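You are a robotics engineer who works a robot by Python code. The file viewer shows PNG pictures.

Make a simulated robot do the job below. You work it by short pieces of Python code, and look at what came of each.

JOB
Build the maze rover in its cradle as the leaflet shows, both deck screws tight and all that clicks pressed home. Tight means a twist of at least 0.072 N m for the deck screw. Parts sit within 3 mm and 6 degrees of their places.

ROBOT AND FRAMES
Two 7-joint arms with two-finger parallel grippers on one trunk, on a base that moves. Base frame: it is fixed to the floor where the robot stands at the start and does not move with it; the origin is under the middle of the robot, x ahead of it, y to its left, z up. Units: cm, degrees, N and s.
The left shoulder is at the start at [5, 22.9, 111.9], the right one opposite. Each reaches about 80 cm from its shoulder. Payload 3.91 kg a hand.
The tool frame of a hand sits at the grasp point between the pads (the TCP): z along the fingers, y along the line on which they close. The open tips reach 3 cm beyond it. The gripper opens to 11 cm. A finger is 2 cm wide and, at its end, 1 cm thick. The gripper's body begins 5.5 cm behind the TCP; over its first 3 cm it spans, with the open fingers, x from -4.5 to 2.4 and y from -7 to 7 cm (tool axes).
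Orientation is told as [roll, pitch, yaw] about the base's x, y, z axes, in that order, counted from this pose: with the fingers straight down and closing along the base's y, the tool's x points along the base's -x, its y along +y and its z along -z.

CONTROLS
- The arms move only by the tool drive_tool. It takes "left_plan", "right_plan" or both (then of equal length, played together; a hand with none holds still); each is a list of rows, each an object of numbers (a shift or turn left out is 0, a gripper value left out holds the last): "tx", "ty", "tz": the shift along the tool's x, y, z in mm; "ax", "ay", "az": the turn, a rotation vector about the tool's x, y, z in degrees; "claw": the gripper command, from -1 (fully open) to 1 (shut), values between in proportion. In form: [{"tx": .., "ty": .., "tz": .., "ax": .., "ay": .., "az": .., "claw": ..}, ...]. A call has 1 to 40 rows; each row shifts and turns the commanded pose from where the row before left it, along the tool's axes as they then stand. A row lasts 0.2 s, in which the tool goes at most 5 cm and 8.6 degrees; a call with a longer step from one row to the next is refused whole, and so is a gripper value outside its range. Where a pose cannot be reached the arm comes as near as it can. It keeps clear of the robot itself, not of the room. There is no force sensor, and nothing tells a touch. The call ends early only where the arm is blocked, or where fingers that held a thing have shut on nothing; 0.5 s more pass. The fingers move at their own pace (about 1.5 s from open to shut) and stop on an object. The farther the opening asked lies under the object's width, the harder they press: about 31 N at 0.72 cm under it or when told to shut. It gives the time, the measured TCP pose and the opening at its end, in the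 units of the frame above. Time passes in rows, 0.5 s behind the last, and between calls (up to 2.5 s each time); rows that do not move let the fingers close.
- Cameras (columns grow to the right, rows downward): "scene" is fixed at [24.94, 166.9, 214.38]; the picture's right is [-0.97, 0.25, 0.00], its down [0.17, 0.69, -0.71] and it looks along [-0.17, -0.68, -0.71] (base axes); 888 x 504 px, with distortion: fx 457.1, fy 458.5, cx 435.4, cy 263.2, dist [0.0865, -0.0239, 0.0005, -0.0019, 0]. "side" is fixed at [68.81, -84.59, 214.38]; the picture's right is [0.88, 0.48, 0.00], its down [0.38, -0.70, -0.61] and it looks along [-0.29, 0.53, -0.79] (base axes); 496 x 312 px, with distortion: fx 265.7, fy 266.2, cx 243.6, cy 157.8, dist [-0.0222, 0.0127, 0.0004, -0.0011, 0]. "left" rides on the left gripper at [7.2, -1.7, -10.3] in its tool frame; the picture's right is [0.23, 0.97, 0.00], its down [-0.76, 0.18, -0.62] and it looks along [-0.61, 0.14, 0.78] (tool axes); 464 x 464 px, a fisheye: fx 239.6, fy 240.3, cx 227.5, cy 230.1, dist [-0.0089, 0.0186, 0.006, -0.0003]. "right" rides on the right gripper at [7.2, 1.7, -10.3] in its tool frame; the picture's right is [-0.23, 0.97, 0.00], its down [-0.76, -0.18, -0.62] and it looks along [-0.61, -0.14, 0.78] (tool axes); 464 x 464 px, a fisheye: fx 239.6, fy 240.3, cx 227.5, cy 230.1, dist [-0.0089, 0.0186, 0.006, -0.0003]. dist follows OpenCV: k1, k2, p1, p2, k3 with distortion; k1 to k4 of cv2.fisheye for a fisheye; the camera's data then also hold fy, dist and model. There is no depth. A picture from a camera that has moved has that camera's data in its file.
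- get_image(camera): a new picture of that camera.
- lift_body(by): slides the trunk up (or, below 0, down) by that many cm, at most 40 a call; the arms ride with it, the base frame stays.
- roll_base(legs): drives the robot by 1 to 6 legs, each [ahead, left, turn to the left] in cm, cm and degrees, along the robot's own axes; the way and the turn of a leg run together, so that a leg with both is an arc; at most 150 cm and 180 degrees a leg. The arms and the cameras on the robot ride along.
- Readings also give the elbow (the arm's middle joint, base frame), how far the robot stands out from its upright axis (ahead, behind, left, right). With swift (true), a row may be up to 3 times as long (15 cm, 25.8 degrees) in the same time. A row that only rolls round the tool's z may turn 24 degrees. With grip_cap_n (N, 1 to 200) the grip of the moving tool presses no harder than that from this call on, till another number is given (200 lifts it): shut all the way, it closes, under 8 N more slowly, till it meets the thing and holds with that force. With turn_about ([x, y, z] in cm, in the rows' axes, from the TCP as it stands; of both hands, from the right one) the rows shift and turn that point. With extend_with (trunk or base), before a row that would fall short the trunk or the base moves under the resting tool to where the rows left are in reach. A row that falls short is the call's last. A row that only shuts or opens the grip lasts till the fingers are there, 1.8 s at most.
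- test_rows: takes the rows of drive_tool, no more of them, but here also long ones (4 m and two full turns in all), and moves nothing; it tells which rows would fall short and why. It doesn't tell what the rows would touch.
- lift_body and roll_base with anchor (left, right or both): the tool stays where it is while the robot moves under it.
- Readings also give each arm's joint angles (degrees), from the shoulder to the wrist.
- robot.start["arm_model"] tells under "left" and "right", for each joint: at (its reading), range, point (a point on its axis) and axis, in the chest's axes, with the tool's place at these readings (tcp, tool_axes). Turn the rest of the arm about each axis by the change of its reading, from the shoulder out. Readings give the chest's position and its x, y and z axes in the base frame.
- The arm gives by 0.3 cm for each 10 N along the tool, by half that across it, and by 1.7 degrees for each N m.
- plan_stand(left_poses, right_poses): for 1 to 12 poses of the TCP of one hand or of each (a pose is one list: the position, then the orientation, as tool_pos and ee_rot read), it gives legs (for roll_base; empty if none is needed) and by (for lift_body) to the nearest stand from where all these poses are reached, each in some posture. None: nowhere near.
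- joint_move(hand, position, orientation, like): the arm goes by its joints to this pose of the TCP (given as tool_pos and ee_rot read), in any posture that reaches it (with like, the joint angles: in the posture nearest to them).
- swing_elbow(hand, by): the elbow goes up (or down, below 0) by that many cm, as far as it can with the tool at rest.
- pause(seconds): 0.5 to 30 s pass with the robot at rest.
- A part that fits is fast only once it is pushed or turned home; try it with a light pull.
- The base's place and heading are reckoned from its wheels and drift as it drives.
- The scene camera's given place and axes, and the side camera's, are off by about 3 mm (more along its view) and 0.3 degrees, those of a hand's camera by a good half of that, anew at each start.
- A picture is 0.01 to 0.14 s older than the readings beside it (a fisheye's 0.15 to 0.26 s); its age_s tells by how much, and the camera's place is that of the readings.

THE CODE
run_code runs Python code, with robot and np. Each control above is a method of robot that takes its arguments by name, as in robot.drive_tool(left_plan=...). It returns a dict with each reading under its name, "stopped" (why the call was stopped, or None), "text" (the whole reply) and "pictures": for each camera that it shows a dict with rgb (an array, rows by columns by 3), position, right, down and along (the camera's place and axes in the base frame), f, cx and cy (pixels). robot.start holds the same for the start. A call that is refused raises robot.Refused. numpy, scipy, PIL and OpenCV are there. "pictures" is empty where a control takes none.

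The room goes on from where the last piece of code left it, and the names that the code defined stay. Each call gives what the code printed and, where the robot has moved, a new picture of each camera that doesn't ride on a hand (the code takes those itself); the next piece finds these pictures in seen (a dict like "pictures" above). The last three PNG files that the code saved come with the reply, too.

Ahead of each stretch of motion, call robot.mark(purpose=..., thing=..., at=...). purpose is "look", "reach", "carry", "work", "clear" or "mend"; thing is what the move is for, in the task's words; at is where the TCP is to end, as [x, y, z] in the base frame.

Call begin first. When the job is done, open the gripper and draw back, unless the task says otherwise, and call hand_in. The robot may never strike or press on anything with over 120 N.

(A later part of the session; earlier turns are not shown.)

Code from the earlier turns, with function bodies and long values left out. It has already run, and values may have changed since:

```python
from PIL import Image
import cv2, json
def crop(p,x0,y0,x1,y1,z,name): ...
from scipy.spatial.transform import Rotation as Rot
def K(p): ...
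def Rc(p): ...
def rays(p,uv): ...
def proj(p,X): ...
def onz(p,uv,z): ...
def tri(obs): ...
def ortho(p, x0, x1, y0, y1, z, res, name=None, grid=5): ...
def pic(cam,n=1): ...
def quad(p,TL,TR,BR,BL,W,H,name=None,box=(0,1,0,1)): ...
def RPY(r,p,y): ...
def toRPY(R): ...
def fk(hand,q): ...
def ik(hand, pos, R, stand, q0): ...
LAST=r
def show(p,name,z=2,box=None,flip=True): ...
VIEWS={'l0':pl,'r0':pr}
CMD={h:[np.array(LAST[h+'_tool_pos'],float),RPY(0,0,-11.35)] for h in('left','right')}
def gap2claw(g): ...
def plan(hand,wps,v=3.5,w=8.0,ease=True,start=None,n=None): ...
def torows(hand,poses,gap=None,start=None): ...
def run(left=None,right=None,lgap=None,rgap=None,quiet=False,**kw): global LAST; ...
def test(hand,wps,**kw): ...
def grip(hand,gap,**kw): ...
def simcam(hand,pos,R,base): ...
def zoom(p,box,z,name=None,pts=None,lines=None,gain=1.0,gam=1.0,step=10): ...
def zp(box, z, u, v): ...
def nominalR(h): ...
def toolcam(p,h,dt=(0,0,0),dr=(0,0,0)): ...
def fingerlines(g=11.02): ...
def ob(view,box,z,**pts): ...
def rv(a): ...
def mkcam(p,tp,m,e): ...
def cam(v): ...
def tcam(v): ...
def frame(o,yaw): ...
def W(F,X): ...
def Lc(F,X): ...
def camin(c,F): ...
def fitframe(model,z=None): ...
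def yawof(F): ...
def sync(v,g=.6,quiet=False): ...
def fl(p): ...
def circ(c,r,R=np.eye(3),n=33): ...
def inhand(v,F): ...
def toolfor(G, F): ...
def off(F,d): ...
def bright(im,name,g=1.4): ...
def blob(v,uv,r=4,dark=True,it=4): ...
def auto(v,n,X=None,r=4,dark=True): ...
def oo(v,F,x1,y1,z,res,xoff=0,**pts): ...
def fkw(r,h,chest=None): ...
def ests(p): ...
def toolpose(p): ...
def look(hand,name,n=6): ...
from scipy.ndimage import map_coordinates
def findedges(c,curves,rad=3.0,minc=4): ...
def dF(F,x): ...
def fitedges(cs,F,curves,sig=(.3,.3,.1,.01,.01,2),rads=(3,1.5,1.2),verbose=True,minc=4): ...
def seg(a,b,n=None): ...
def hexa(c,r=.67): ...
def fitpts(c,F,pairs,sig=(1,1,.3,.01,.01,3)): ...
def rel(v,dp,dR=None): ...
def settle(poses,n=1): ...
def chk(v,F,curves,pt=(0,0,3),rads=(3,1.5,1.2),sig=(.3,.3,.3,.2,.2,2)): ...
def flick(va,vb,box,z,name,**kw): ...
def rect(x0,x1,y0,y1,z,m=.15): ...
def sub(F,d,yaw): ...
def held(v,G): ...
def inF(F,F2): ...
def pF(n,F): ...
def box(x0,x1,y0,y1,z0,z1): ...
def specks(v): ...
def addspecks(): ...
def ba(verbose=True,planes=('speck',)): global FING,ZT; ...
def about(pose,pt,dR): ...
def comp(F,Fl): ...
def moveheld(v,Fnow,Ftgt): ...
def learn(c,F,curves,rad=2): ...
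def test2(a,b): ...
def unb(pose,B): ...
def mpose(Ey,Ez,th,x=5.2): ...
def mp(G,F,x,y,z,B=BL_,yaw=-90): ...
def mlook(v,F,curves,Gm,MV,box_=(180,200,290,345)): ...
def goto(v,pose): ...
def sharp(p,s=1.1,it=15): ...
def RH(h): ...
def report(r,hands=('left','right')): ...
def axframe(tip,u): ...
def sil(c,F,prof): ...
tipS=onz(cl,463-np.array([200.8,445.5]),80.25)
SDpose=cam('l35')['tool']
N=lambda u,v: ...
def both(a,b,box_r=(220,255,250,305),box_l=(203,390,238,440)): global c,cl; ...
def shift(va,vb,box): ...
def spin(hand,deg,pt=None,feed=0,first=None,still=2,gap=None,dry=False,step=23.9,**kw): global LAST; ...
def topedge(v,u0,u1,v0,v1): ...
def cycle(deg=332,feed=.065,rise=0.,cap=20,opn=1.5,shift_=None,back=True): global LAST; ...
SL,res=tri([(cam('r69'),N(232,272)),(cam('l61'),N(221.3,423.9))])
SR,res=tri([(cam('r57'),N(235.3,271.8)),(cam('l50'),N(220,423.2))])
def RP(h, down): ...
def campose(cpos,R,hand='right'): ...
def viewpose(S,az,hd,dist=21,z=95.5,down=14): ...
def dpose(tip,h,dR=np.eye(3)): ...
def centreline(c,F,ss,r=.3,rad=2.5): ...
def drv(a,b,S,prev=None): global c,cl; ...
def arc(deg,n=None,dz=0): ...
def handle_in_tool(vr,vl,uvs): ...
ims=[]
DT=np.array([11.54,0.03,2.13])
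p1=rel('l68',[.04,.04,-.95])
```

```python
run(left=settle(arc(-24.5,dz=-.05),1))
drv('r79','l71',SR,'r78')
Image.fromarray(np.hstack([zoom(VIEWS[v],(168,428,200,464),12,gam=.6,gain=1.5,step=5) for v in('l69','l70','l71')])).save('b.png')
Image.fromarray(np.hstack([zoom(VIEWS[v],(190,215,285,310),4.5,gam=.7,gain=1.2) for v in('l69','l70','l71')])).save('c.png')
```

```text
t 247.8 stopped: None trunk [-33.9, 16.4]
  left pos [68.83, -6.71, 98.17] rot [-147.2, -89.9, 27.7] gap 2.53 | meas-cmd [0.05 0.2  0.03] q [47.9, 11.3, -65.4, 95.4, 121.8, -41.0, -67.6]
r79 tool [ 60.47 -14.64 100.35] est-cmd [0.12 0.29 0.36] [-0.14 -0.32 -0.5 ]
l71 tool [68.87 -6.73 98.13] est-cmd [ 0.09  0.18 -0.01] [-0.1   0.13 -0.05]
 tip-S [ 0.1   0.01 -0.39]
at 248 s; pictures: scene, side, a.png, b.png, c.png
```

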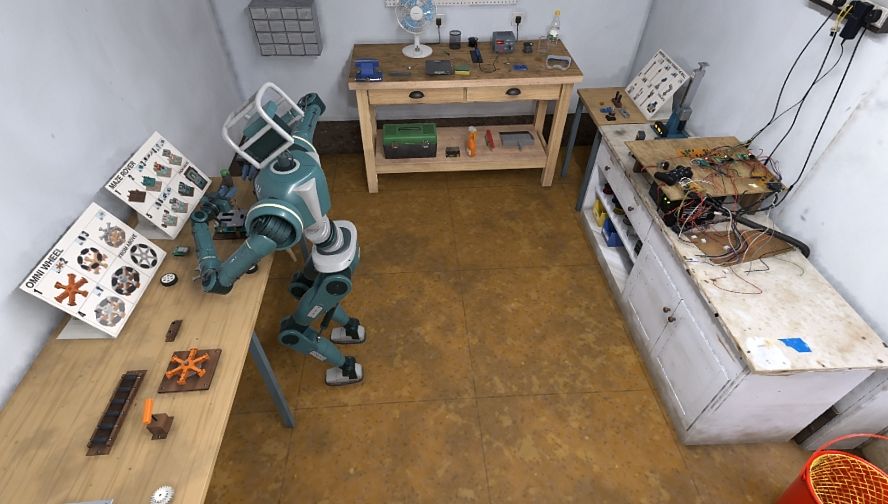

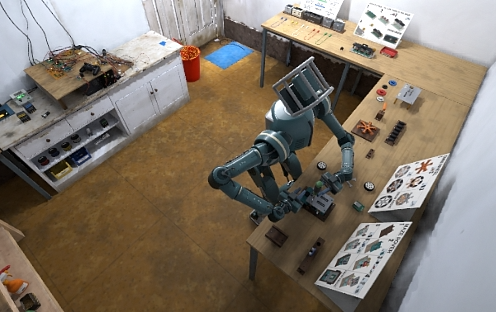

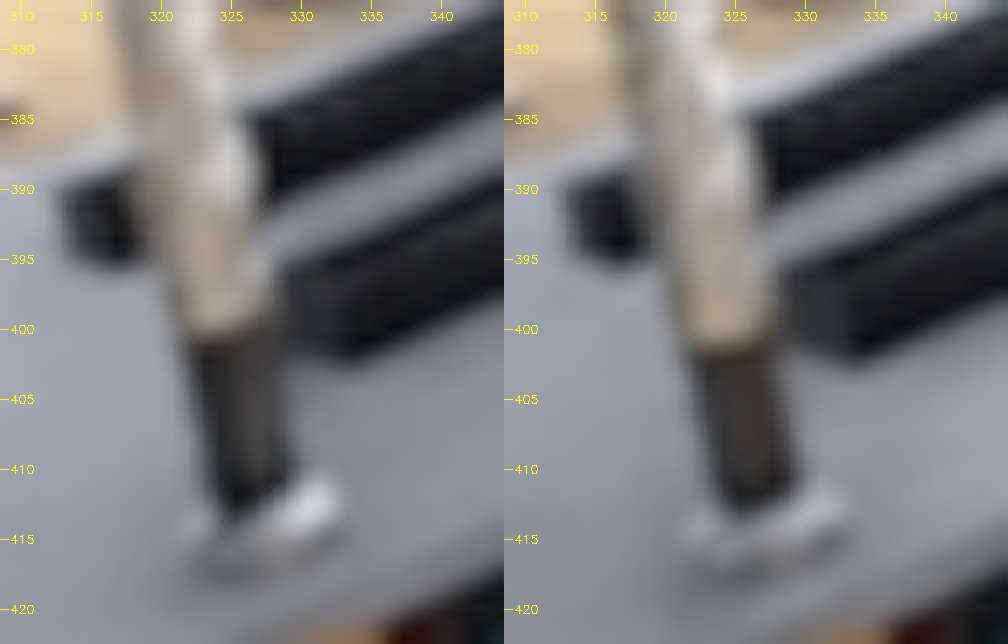

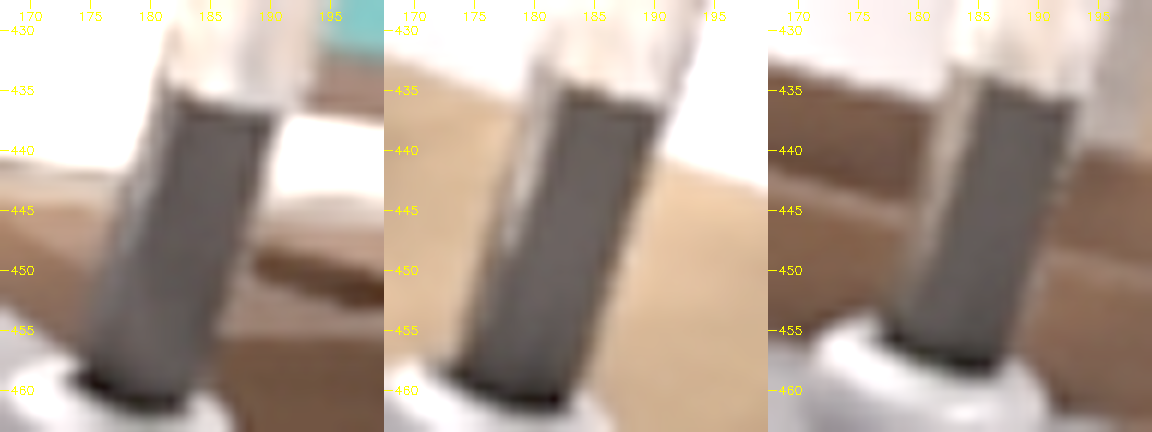

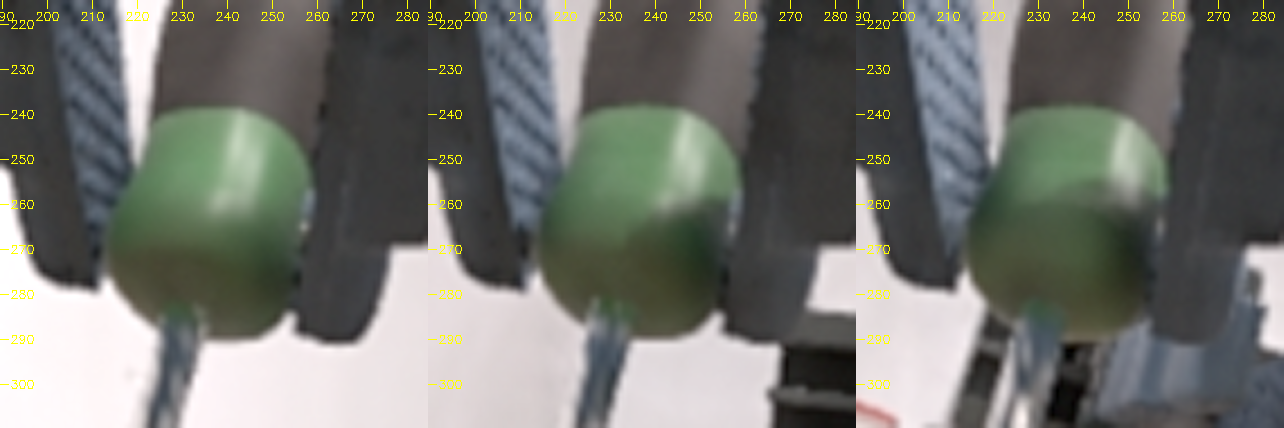

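```python
P=arc(-20,dz=-.06); P=[(p+np.array([-.06,-.03,0])*(i+1)/len(P),R) for i,(p,R) in enumerate(P)]
run(left=settle(P,1))
drv('r80','l72',SR,'r79')
Image.fromarray(np.hstack([zoom(VIEWS[v],(168,428,200,464),12,gam=.6,gain=1.5,step=5) for v in('l70','l71','l72')])).save('b.png')
Image.fromarray(np.hstack([zoom(VIEWS[v],(190,215,285,310),4.5,gam=.7,gain=1.2) for v in('l70','l71','l72')])).save('c.png')
```

```text
t 249.0 stopped: None trunk [-33.9, 16.4]
  left pos [69.3, -7.42, 98.2] rot [-78.3, -89.7, -61.1] gap 2.34 | meas-cmd [ 0.01 -0.02  0.12] q [53.4, 1.2, -63.2, 74.4, 133.0, -68.3, -78.7]
r80 tool [ 60.49 -14.63 100.36] est-cmd [0.13 0.3  0.36] [-0.11 -0.31 -0.48]
l72 tool [69.37 -7.38 98.1 ] est-cmd [0.07 0.02 0.02] [0.2  0.08 0.05]
 tip-S [ 0.03 -0.12 -0.42]
at 249 s; pictures: scene, side, a.png, b.png, c.png
```

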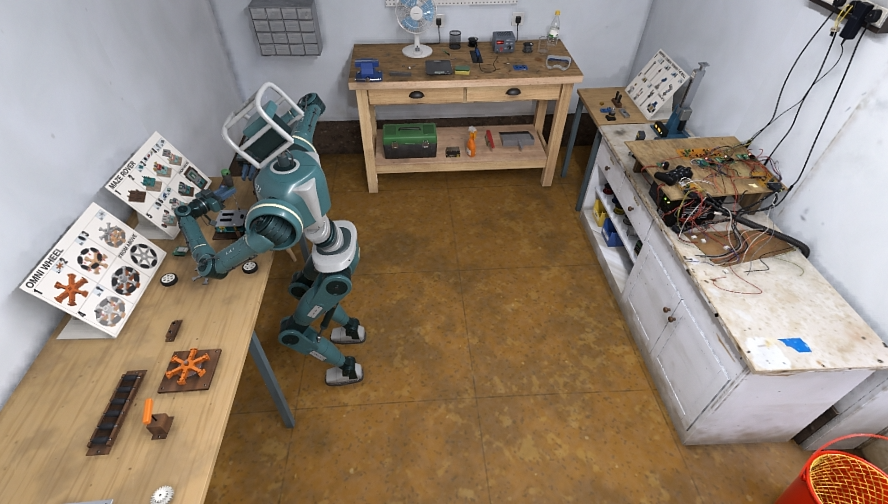

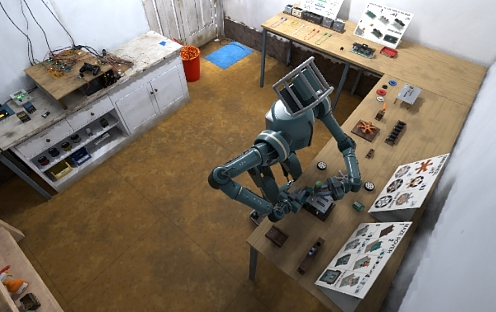

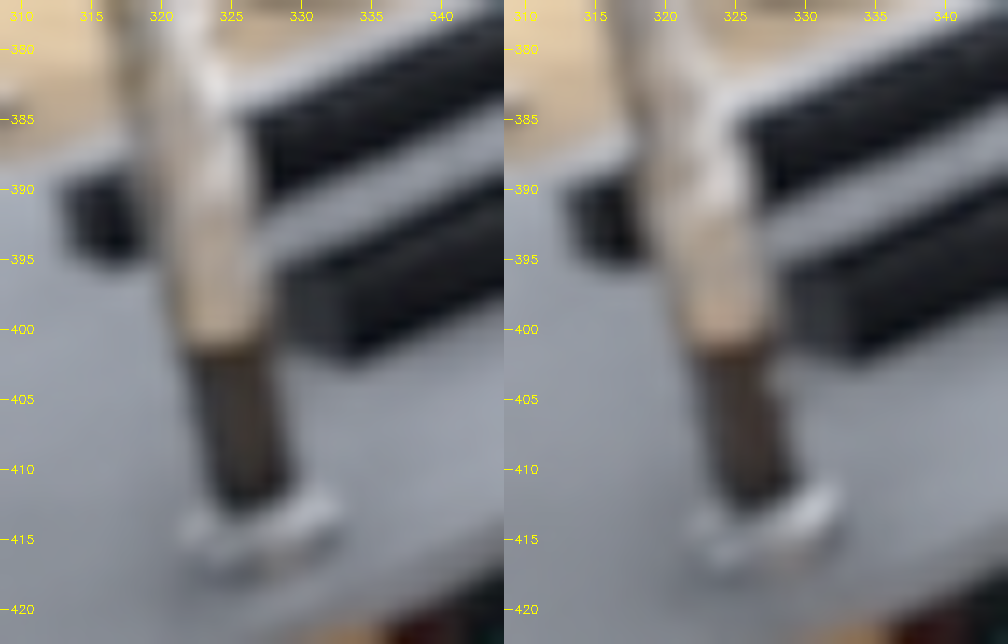

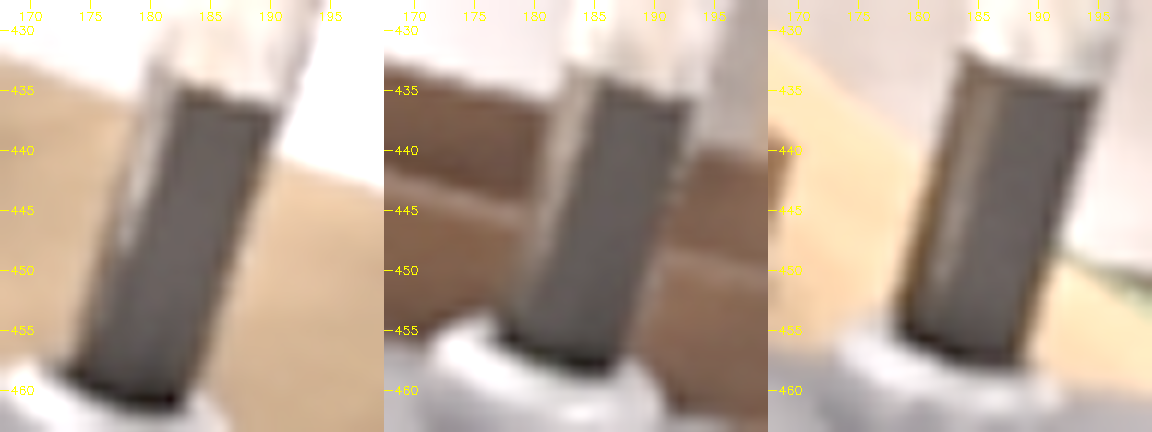

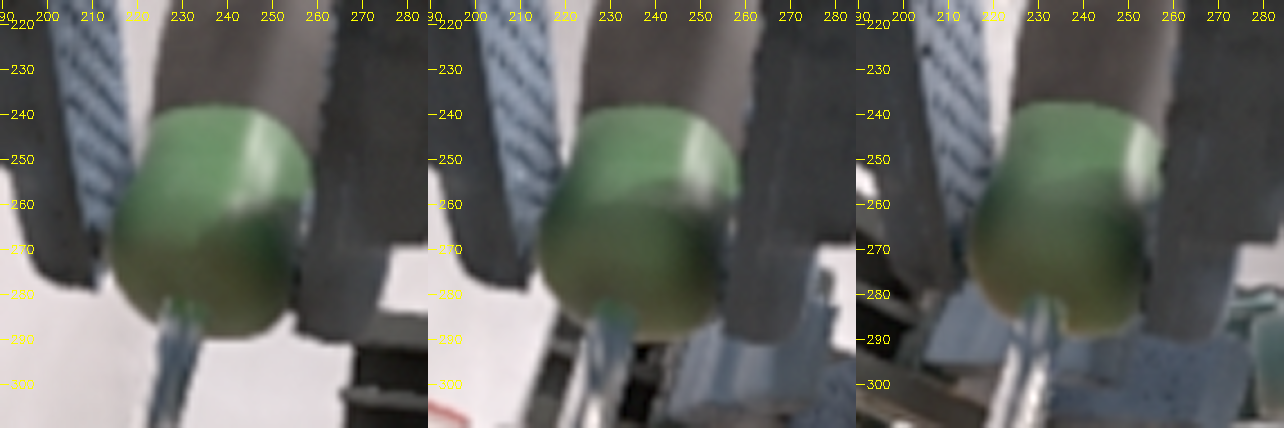

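```python
run(left=settle(arc(-10,2),1),grip_cap_n=11)
drv('r81','l73',SR,'r80')
Image.fromarray(np.hstack([zoom(VIEWS[v],(168,428,200,464),12,gam=.6,gain=1.5,step=5) for v in('l71','l72','l73')])).save('b.png')
Image.fromarray(np.hstack([zoom(VIEWS[v],(190,215,285,310),4.5,gam=.7,gain=1.2) for v in('l71','l72','l73')])).save('c.png')
```

```text
t 250.0 stopped: None trunk [-33.9, 16.4]
  left pos [69.5, -7.67, 98.15] rot [-101.7, -89.8, -47.4] gap 2.35 | meas-cmd [-0.01  0.03  0.07] q [57.1, -5.4, -63.0, 61.4, 135.9, -81.9, -83.1]
r81 tool [ 60.49 -14.63 100.36] est-cmd [0.13 0.3  0.36] [-0.11 -0.31 -0.47]
l73 tool [69.61 -7.59 98.1 ] est-cmd [0.09 0.11 0.01] [0.13 0.11 0.34]
 tip-S [ 0.05 -0.06 -0.43]
at 250 s; pictures: scene, side, a.png, b.png, c.png
```

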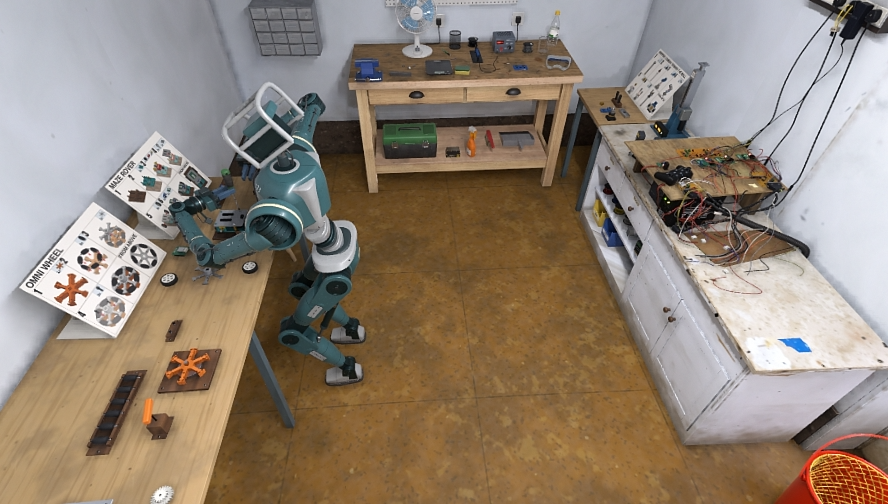

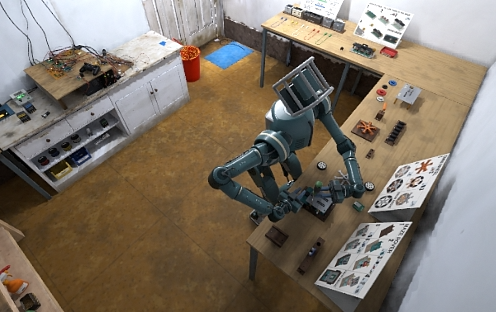

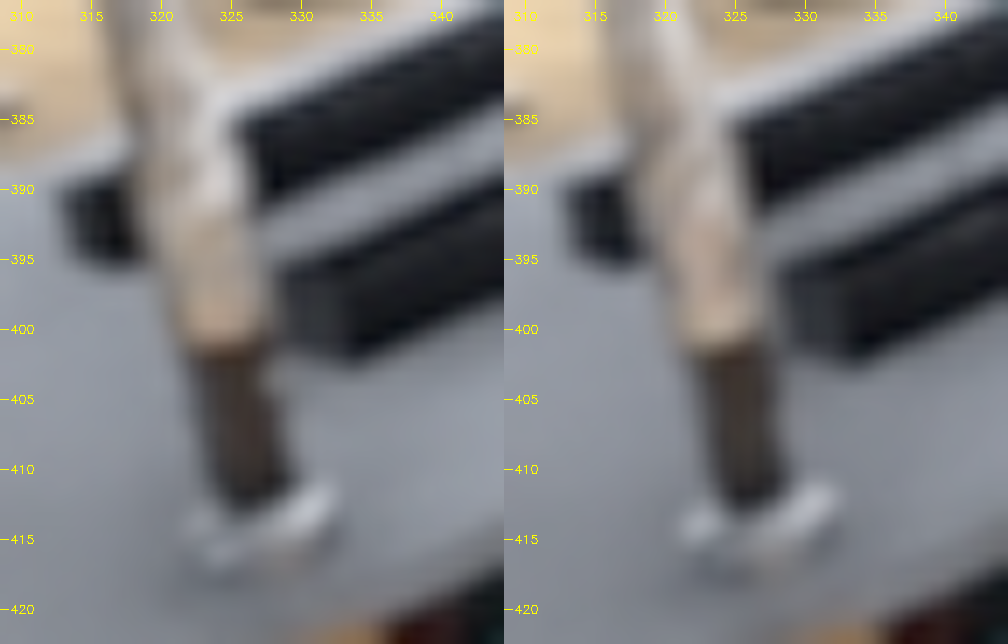

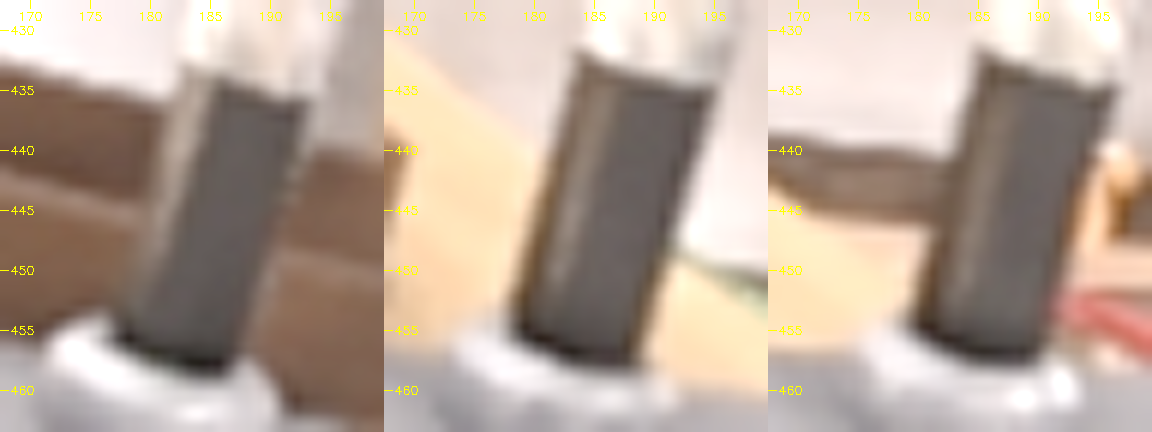

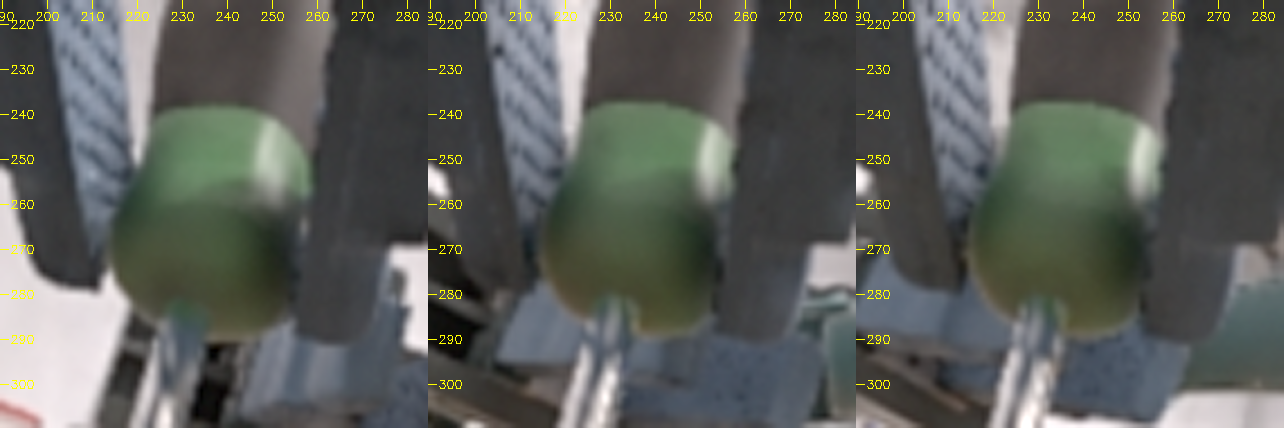

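```python
P=settle(arc(-9,2),1)
if test2(P,[tuple(CMD['right'])]):
    run(left=P)
drv('r82','l74',SR,'r81')
Image.fromarray(np.hstack([zoom(VIEWS[v],(168,428,200,464),12,gam=.6,gain=1.5,step=5) for v in('l72','l73','l74')])).save('b.png')
Image.fromarray(np.hstack([zoom(VIEWS[v],(240,190,380,430),3.5,gam=.7,gain=1.1) for v in('r80','r82')])).save('c.png')
```

```text
every row is in reach
t 250.9 stopped: None trunk [-33.9, 16.4]
  left pos [69.71, -7.98, 98.06] rot [61.3, -89.9, 140.0] gap 2.39 | meas-cmd [ 0.04  0.02 -0.02] q [61.4, -13.1, -63.2, 46.3, 137.4, -95.4, -88.1]
r82 tool [ 60.49 -14.62 100.36] est-cmd [0.13 0.31 0.37] [-0.15 -0.31 -0.51]
l74 tool [69.75 -7.98 98.03] est-cmd [ 0.08  0.02 -0.05] [-0.06 -0.07 -0.06]
 tip-S [ 0.07 -0.17 -0.49]
at 251 s; pictures: scene, side, a.png, b.png, c.png
```

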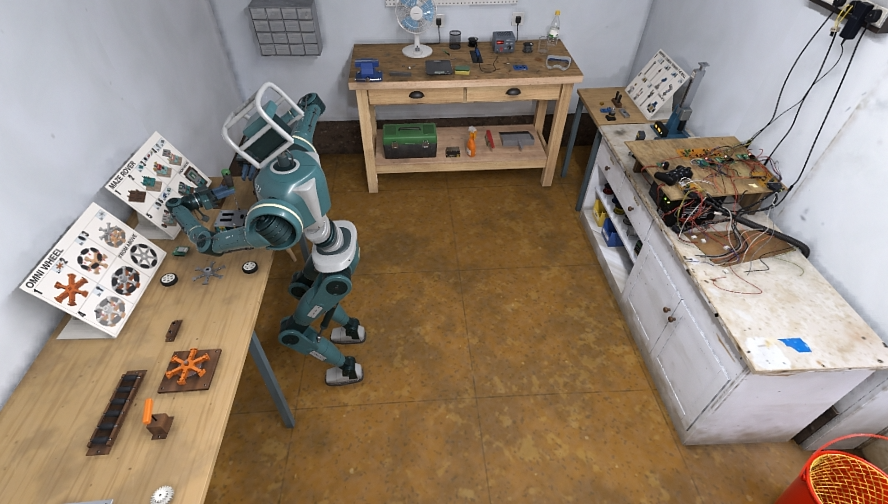

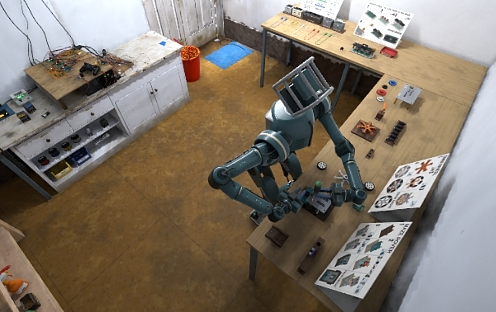

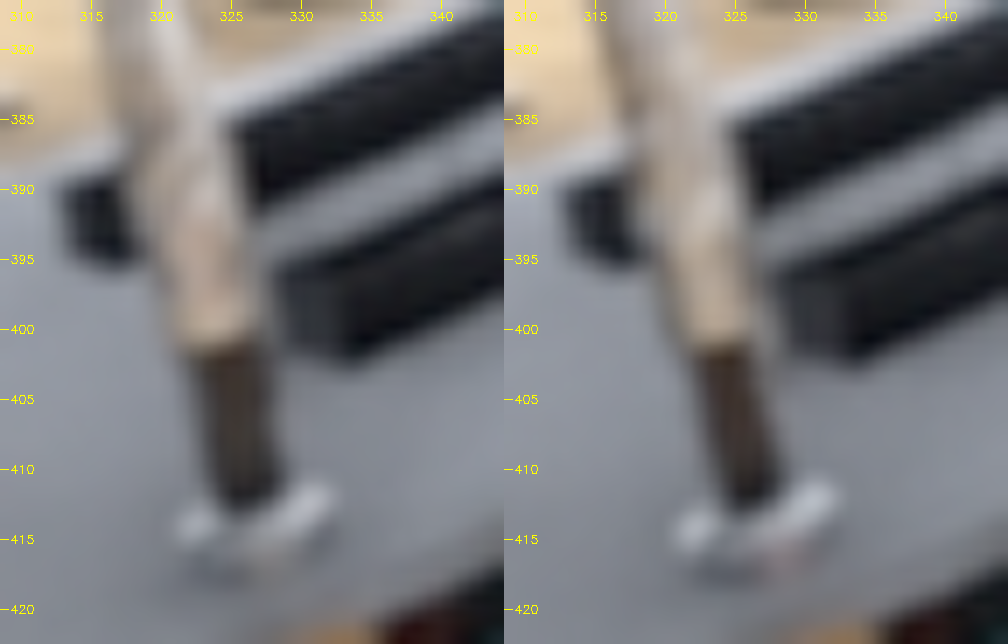

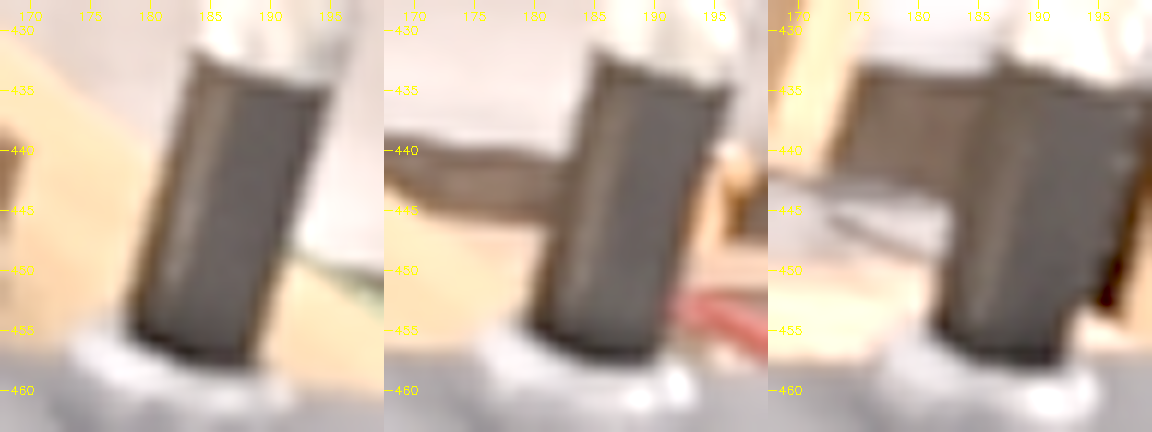

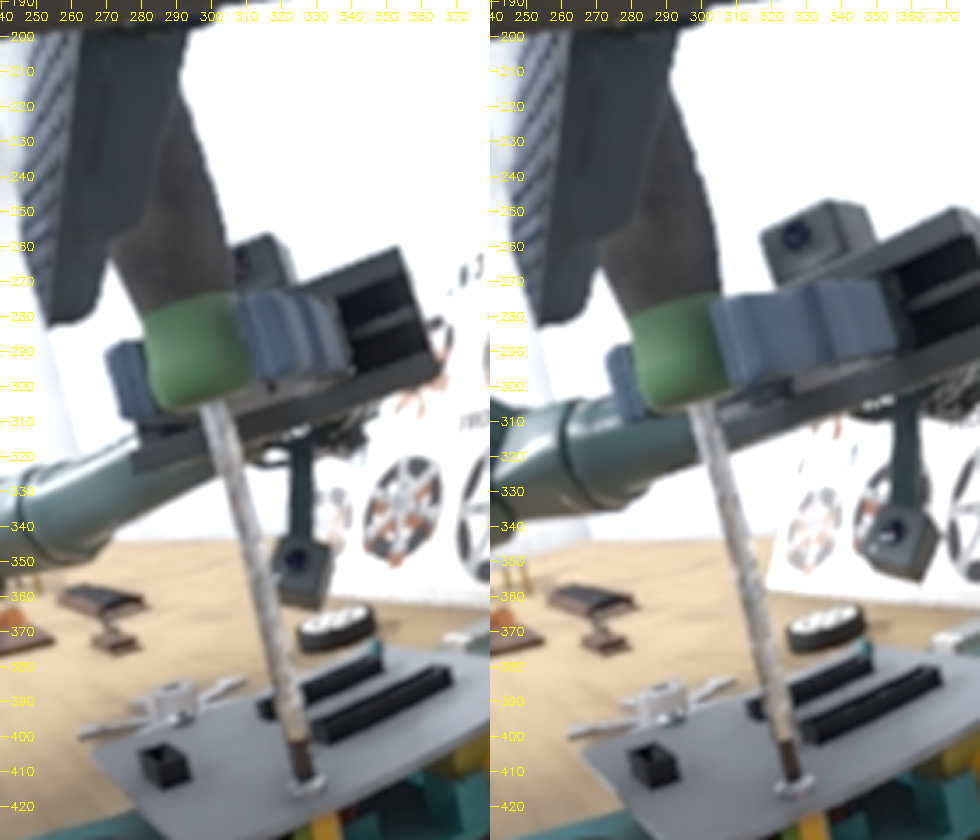

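```python
p,R=CMD['left']
P=arc(-8,2); P=[(q-.15*R[:,1]*(i+1)/len(P),Q) for i,(q,Q) in enumerate(P)]; P=settle(P,1)
if test2(P,[tuple(CMD['right'])]):
    run(left=[(p,R)]+P,grip_cap_n=4); print(LAST['left_elbow'])
    drv('r83','l75',SR,'r82')
    Image.fromarray(np.hstack([zoom(VIEWS[v],(168,428,200,464),12,gam=.6,gain=1.5,step=5) for v in('l73','l74','l75')])).save('b.png')
    Image.fromarray(np.hstack([zoom(VIEWS[v],(240,190,380,430),3.5,gam=.7,gain=1.1) for v in('r82','r83')])).save('c.png')
```

```text
every row is in reach
t 252.0 stopped: None trunk [-33.9, 16.4]
  left pos [69.65, -8.0, 98.04] rot [-6.2, -89.8, -160.3] gap 2.43 | meas-cmd [-0.05  0.14 -0.04] q [66.1, -21.8, -63.5, 29.0, 137.4, -108.5, -94.0]
[71.2, 20.63, 101.37]
r83 tool [ 60.5  -14.62 100.36] est-cmd [0.14 0.31 0.36] [-0.15 -0.3  -0.47]
l75 tool [69.68 -8.05 97.98] est-cmd [-0.02  0.09 -0.11] [ 0.05 -0.19 -0.18]
 tip-S [-0.06  0.06 -0.55]
at 252 s; pictures: scene, side, a.png, b.png, c.png
```

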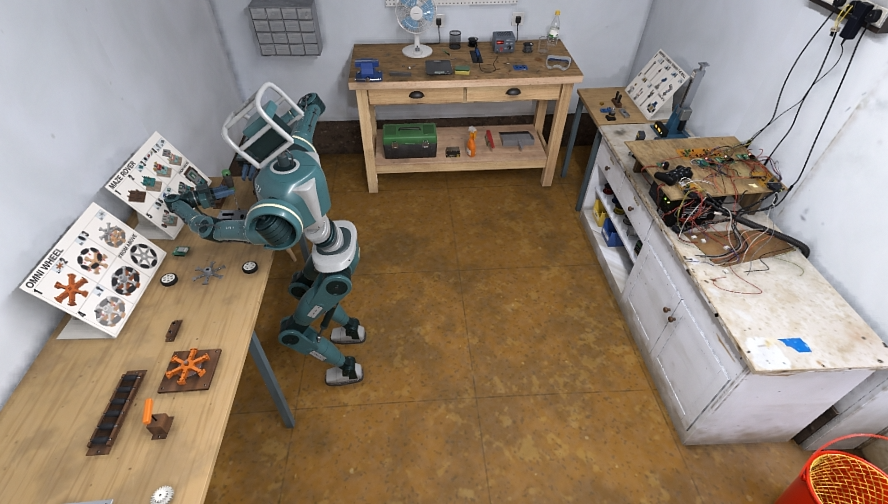

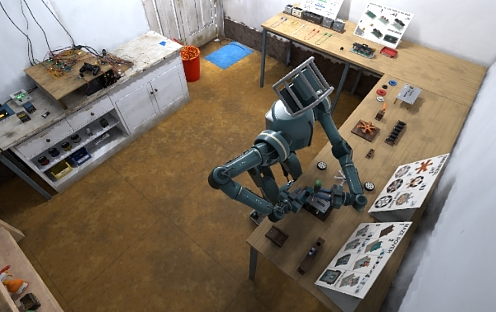

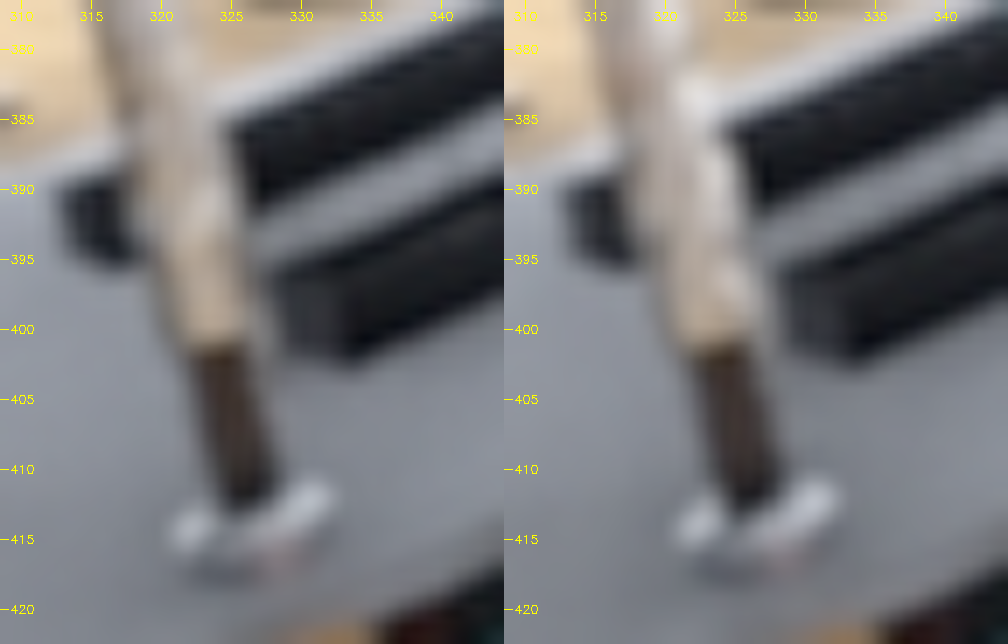

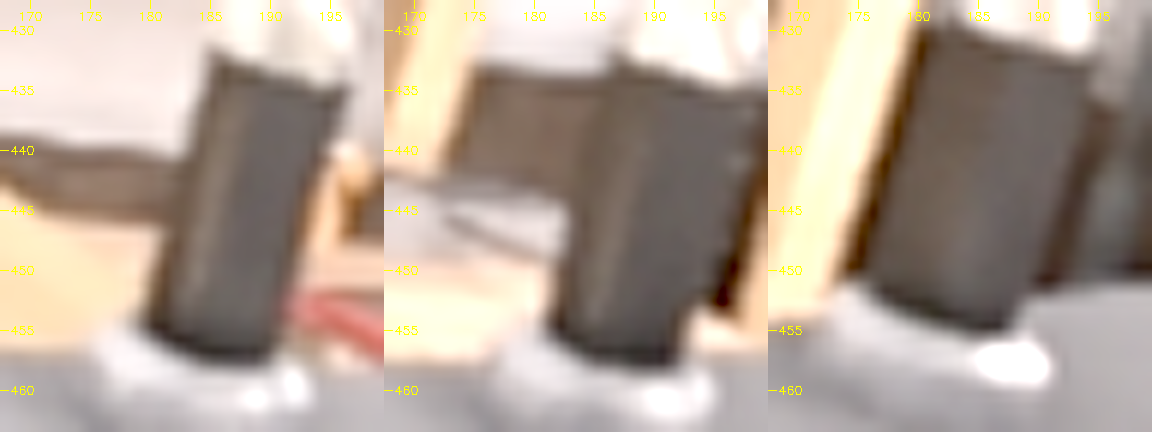

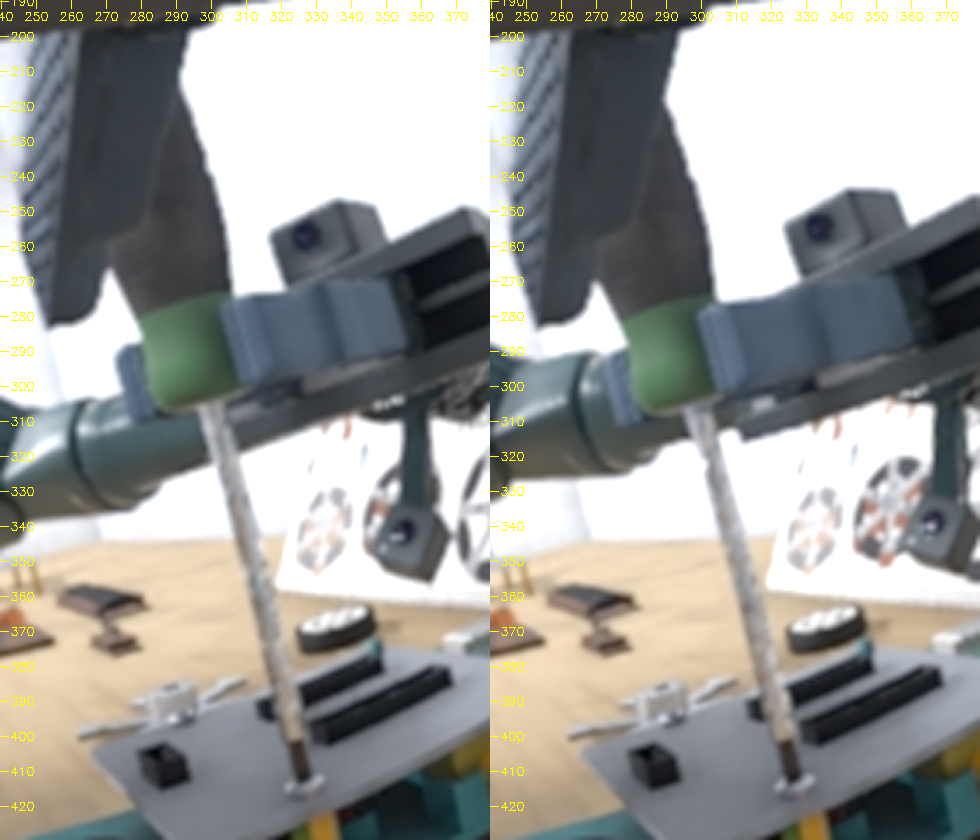

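```python
def prof(v,v0,v1,uc,slope,half=9):
    g=VIEWS[v]['rgb'][::-1,::-1].astype(float); us=np.arange(-half,half+.01,.125)
    return np.mean([np.stack([map_coordinates(g[...,k],[np.full_like(us,vv),uc+us+slope*(vv-(v0+v1)/2)],order=3) for k in range(3)],1) for vv in np.arange(v0,v1+.1,.5)],0)
def strips(items,gain):
    out=[]
    for nm,p_ in items:
        im=np.ascontiguousarray(cv2.resize((np.clip(p_/255,0,1)**.7*gain*255).clip(0,255).astype(np.uint8)[None],(580,50),interpolation=cv2.INTER_LINEAR)); cv2.putText(im,nm,(2,30),0,.7,(255,0,0),2); out.append(im)
    return np.vstack(out)
A=strips([(v,prof(v,405,410,312,.2)) for v in('r72','r73','r74','r75')]+[(v,prof(v,403,409,325.7,.2)) for v in('r77','r78','r79','r80','r81','r82','r83')],1.6)
B=strips([(v,prof(v,vv-5,vv+5,uc,-.28)) for v,vv,uc in(('l64',451,184.2),('l65',451,184.3),('l66',448,184.5),('l67',446,183.3),('l69',446,183.5),('l70',445,183.2),('l71',444,186),('l72',443,186.7),('l73',443,188),('l74',443,190),('l75',441,185))],1.5)
Image.fromarray(np.hstack([A,B])).save('a.png')
Image.fromarray(np.vstack([np.hstack([zoom(VIEWS[v],(205,230,268,298),4.5,gam=.7,gain=1.2,step=100) for v in vs]) for vs in(('l64','l65','l66','l67'),('l70','l71','l72','l73'),('l74','l75','l75','l75'))])).save('b.png')
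```

```text
at 252 s; pictures: a.png, b.png
```

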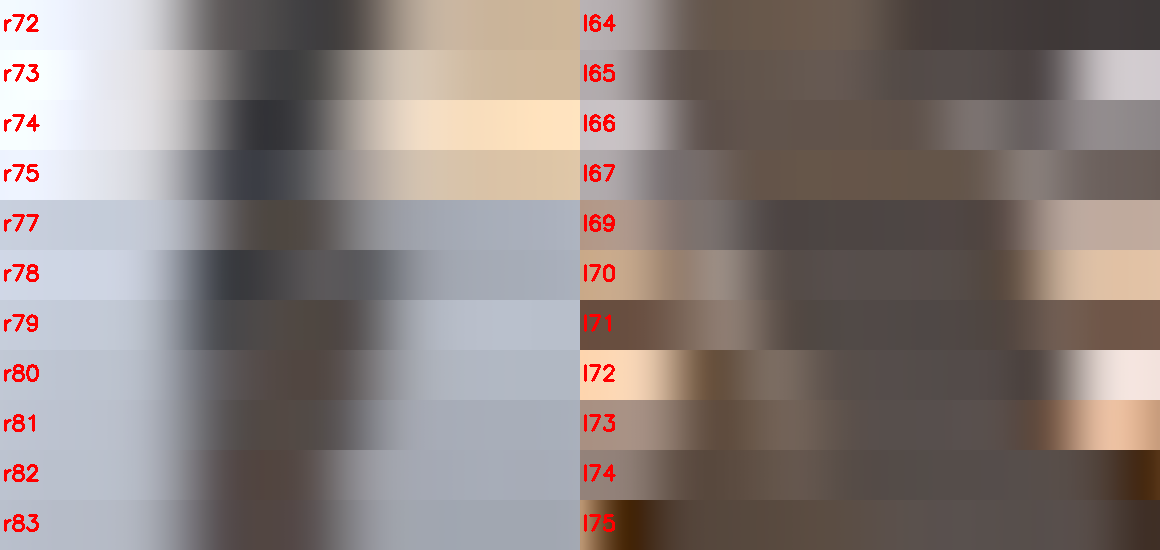

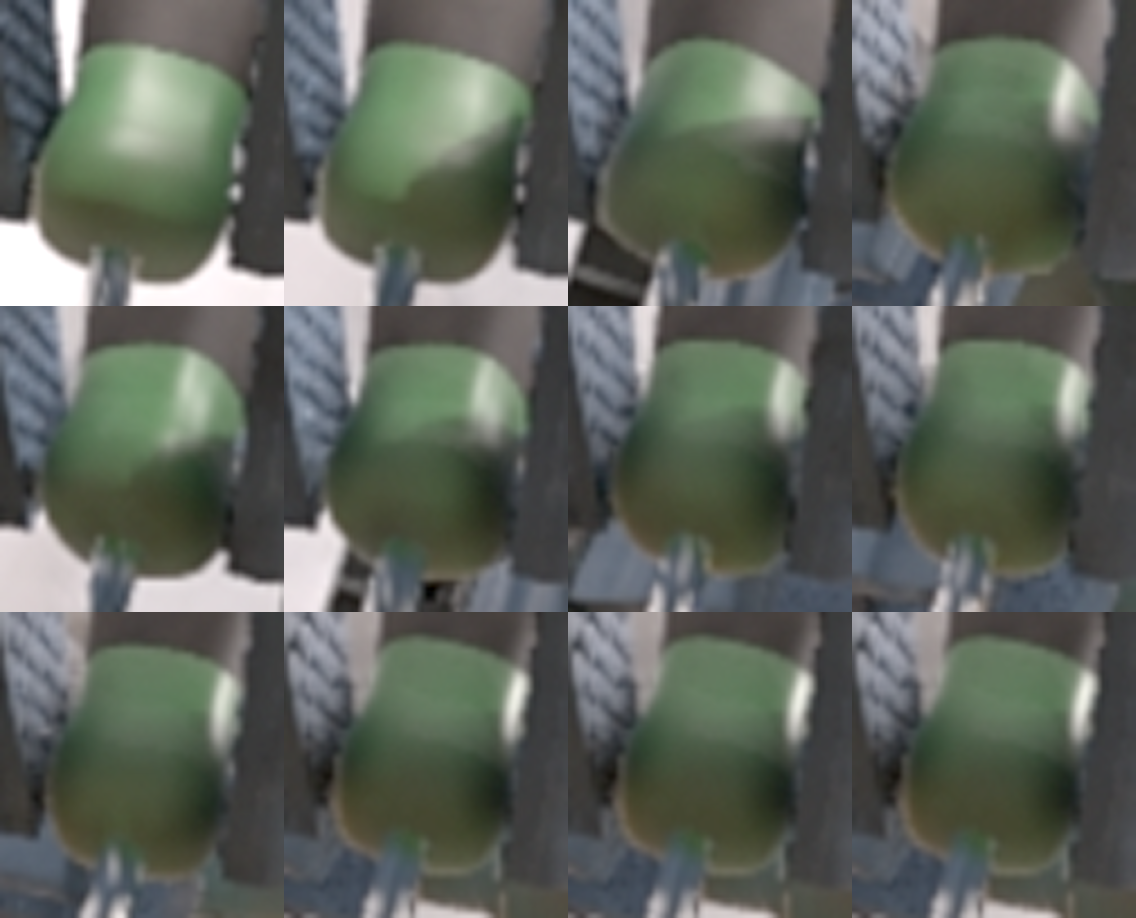

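```python
T=cam('l75')['tool']; Fs=axframe(SR-[0,0,.27],[0,0,1]); 
cs=centreline(cam('r83'),Fs,[1,2.2,3,4,5,6,7,8,9,10],rad=4); print([(s_,x.tolist()) for (s_,_,_),x in zip(cs,handle_in_tool('r83','l75',[463-uv for _,uv,_ in cs]))]); print(Lc(T,SR-[0,0,.27]))
TH=38; WC=np.array([-.45,0,2.6])
def wpick(c,h,dz=0): R=RP(h,90+TH); return (np.array([c[0],c[1],80.9+dz])-R@WC,R)
Fch=frame((SL+SR)/2-[0,0,3.45],-12.2); pF('chassis',Fch)
def wmount(side,Y,dz=0,F=None):
    F=F or Fch; R=RP(yawof(F)-90*side,TH); return (W(F,[5.2,side*Y,1.5+dz])-R@WC,R)
w1=np.array([64.6,22.07]); w2=np.array([93.7,21.1])
ang=lambda A,B:round(np.degrees(Rot.from_matrix(A.T@B).magnitude()))
pr,Rr=CMD['right']
for h in(78,40,10,-20,120,150,180,-150):
    a=wpick(w1,h,4); m=wmount(-1,9,3.5); print(h,ang(Rr,a[1]),ang(a[1],m[1]),end=' ')
    print(robot.test_rows(right_plan=torows('right',[(pr,Rr),(pr,Rr),a,wpick(w1,h),wpick(w1,h,10),m,wmount(-1,6.8)]),left_plan=torows('left',[dpose([75,15,92],-110)]+[(SDpose[0]+[0,0,3],SDpose[1])]*6))['text'][:200])
```

```text
[(1, [10.29, -0.0, 2.06]), (2.2, [9.09, 0.0, 2.02]), (3, [8.25, 0.0, 2.15]), (4, [7.31, 0.0, 1.86]), (5, [6.26, 0.0, 2.09]), (7, [4.25, 0.0, 2.12]), (8, [3.25, 0.0, 2.12]), (9, [2.26, 0.0, 2.05]), (10, [1.25, 0.0, 2.15])]
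[11.25775259  0.1040278   2.08084411]
chassis [68.7  -4.08 83.54] [  0.    0.  -12.2]
78 114 90 right hand would fall short: row 3, 4, 5, 6 (row 3: joint 4 at its end (1 is at the shoulder); short by 30.0 cm and 84.0 degrees; another posture of the arm reaches the last pose; with extend_with the
40 117 96 right hand would fall short: row 3, 4, 5, 6 (row 3: joint 4 at its end (1 is at the shoulder); short by 29.8 cm and 87.0 degrees; another posture of the arm reaches the last pose; with extend_with the
10 125 108 right hand would fall short: row 3, 4, 5, 6 (row 3: joint 4 at its end (1 is at the shoulder); short by 29.5 cm and 93.0 degrees; another posture of the arm reaches the last pose; with extend_with the
-20 137 125 right hand would fall short: row 3, 4, 5, 6 (row 3: joint 4 at its end (1 is at the shoulder); short by 29.4 cm and 102.0 degrees; another posture of the arm reaches the last pose; with extend_with th
120 120 97 right hand would fall short: row 3, 4, 5, 6 (row 3: joint 4 at its end (1 is at the shoulder); short by 29.6 cm and 87.0 degrees; another posture of the arm reaches the last pose; with extend_with the
150 129 110 right hand would fall short: row 3, 4, 5, 6 (row 3: joint 4 at its end (1 is at the shoulder); short by 28.5 cm and 92.0 degrees; another posture of the arm reaches the last pose; with extend_with the
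180 141 127 right hand would fall short: row 3, 4, 5, 6 (row 3: joint 4 at its end (1 is at the shoulder); short by 26.2 cm and 94.0 degrees; another posture of the arm reaches the last pose; with extend_with the
-150 156 147 right hand would fall short: row 3, 4, 5, 6 (row 3: joint 4 at its end (1 is at the shoulder); short by 22.2 cm and 89.0 degrees; another posture of the arm reaches the last pose; with extend_with the
at 252 s; pictures: scene, side
```

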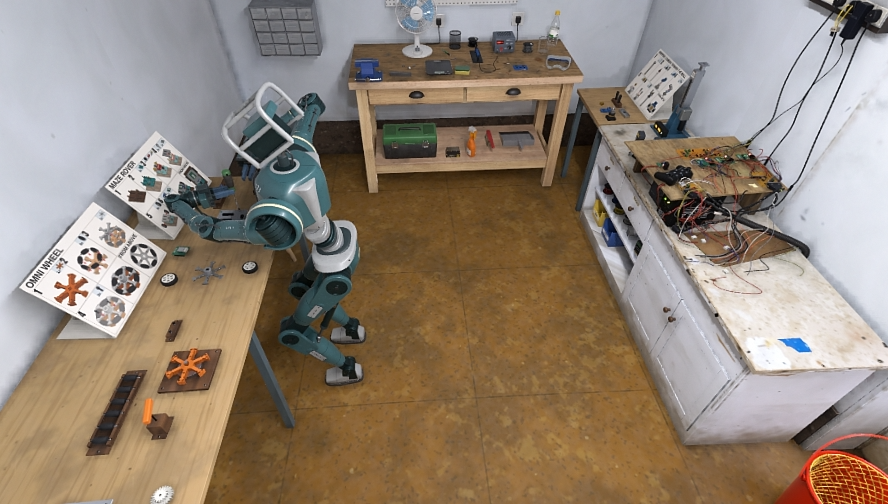

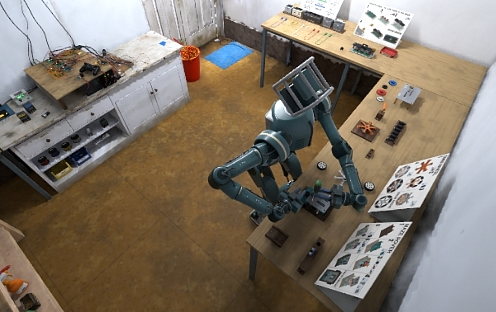

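```python
DT=np.array([11.26,0.03,2.08])
pl,Rl=CMD['left']
Rd=RPY(0,-4.0,-99.1-6.5); tipD=tipS+[-.45,.05,0]
pd=tipD-Rd@DT; pd[2]=83.36; pd[:2]-=[.12,.04]; print(pd)
PL=[(pl+[0,0,.25],Rl),(pl+[0,0,.8],Rl)]
m1=dpose(SR+[1.5,4,2.2],-145); m2=(np.array([78,12,100.5]),RP(-118,22)); m3=(np.array([91,31,93.]),RP(-108,70))
PL+=plan('left',[m1,m2,m3,(pd+[-.2,-.3,2.5],Rd),pd],v=3.5,w=8.4,start=PL[-1])
PL=settle(PL,2); print(len(PL),[round((p+R@DT)[2],1) for p,R in PL])
if test2(PL,[tuple(CMD['right'])]):
    robot.mark(purpose='carry',thing='screwdriver',at=fl(pd))
    run(left=PL,grip_cap_n=200)
    look('left','l76'); look('right','r84')
    Image.fromarray(np.hstack([zoom(VIEWS[v],(100,180,400,464),2,gam=.8,gain=1.1) for v in('l35','l76')])).save('a.png')
    zoom(cam('r84'),(170,330,440,464),4.4,'b.png',gam=.7,gain=1.2)
```

```text
[95.52558553 38.2970483  83.36      ]
Traceback (most recent call last):
  File "code143", line 7, in <module>
    PL+=plan('left',[m1,m2,m3,(pd+[-.2,-.3,2.5],Rd),pd],v=3.5,w=8.4,start=PL[-1])
        ~~~~^^^^^^^^^^^^^^^^^^^^^^^^^^^^^^^^^^^^^^^^^^^^^^^^^^^^^^^^^^^^^^^^^^^^^
  File "code7", line 10, in plan
    Ps=[np.array(p0,float)]+[np.array(a,float) for a,b in wps]; Rs=[R0]+[b for a,b in wps]
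                                                   ^^^
ValueError: too many values to unpack (expected 2)
at 252 s; pictures: none, as the robot has not moved
```

```python
PL=[(pl+[0,0,.25],Rl),(pl+[0,0,.8],Rl)]
PL+=plan('left',[m1,m2,m3,(pd+[-.2,-.3,2.8],Rd),(pd+[0,0,.5],Rd)],v=3.5,w=8.4,start=PL[-1])+[(pd+[0,0,.15],Rd),(pd,Rd)]
PL=settle(PL,1); print(len(PL),[round(float((p+R@DT)[2]),1) for p,R in PL])
if test2(PL,[tuple(CMD['right'])]):
    robot.mark(purpose='carry',thing='screwdriver',at=fl(pd))
    run(left=PL,grip_cap_n=200)
    look('left','l76'); look('right','r84')
    Image.fromarray(np.hstack([zoom(VIEWS[v],(100,180,400,464),2,gam=.8,gain=1.1) for v in('l35','l76')])).save('a.png')
    zoom(cam('r84'),(170,330,440,464),4.4,'b.png',gam=.7,gain=1.2)
```

```text
25 [87.1, 87.6, 88.0, 88.8, 89.2, 89.1, 89.0, 89.1, 89.1, 89.3, 89.4, 89.3, 89.0, 88.6, 88.1, 87.7, 87.2, 86.5, 85.5, 84.0, 82.1, 81.0, 80.6, 80.5, 80.5]
every row is in reach
t 257.0 stopped: None trunk [-33.9, 16.4]
  left pos [95.55, 38.23, 83.75] rot [0.2, -3.9, -105.9] gap 2.3 | meas-cmd [ 0.02 -0.07  0.39] q [71.1, 51.8, -78.4, 82.4, 82.5, -83.3, -65.0]
l76 tool [95.57 38.21 83.74] est-cmd [ 0.05 -0.09  0.38] [ 0.   -0.16 -0.35]
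r84 tool [ 60.45 -14.66 100.31] est-cmd [0.09 0.27 0.31] [-0.14 -0.28 -0.55]
at 257 s; pictures: scene, side, a.png, b.png
```

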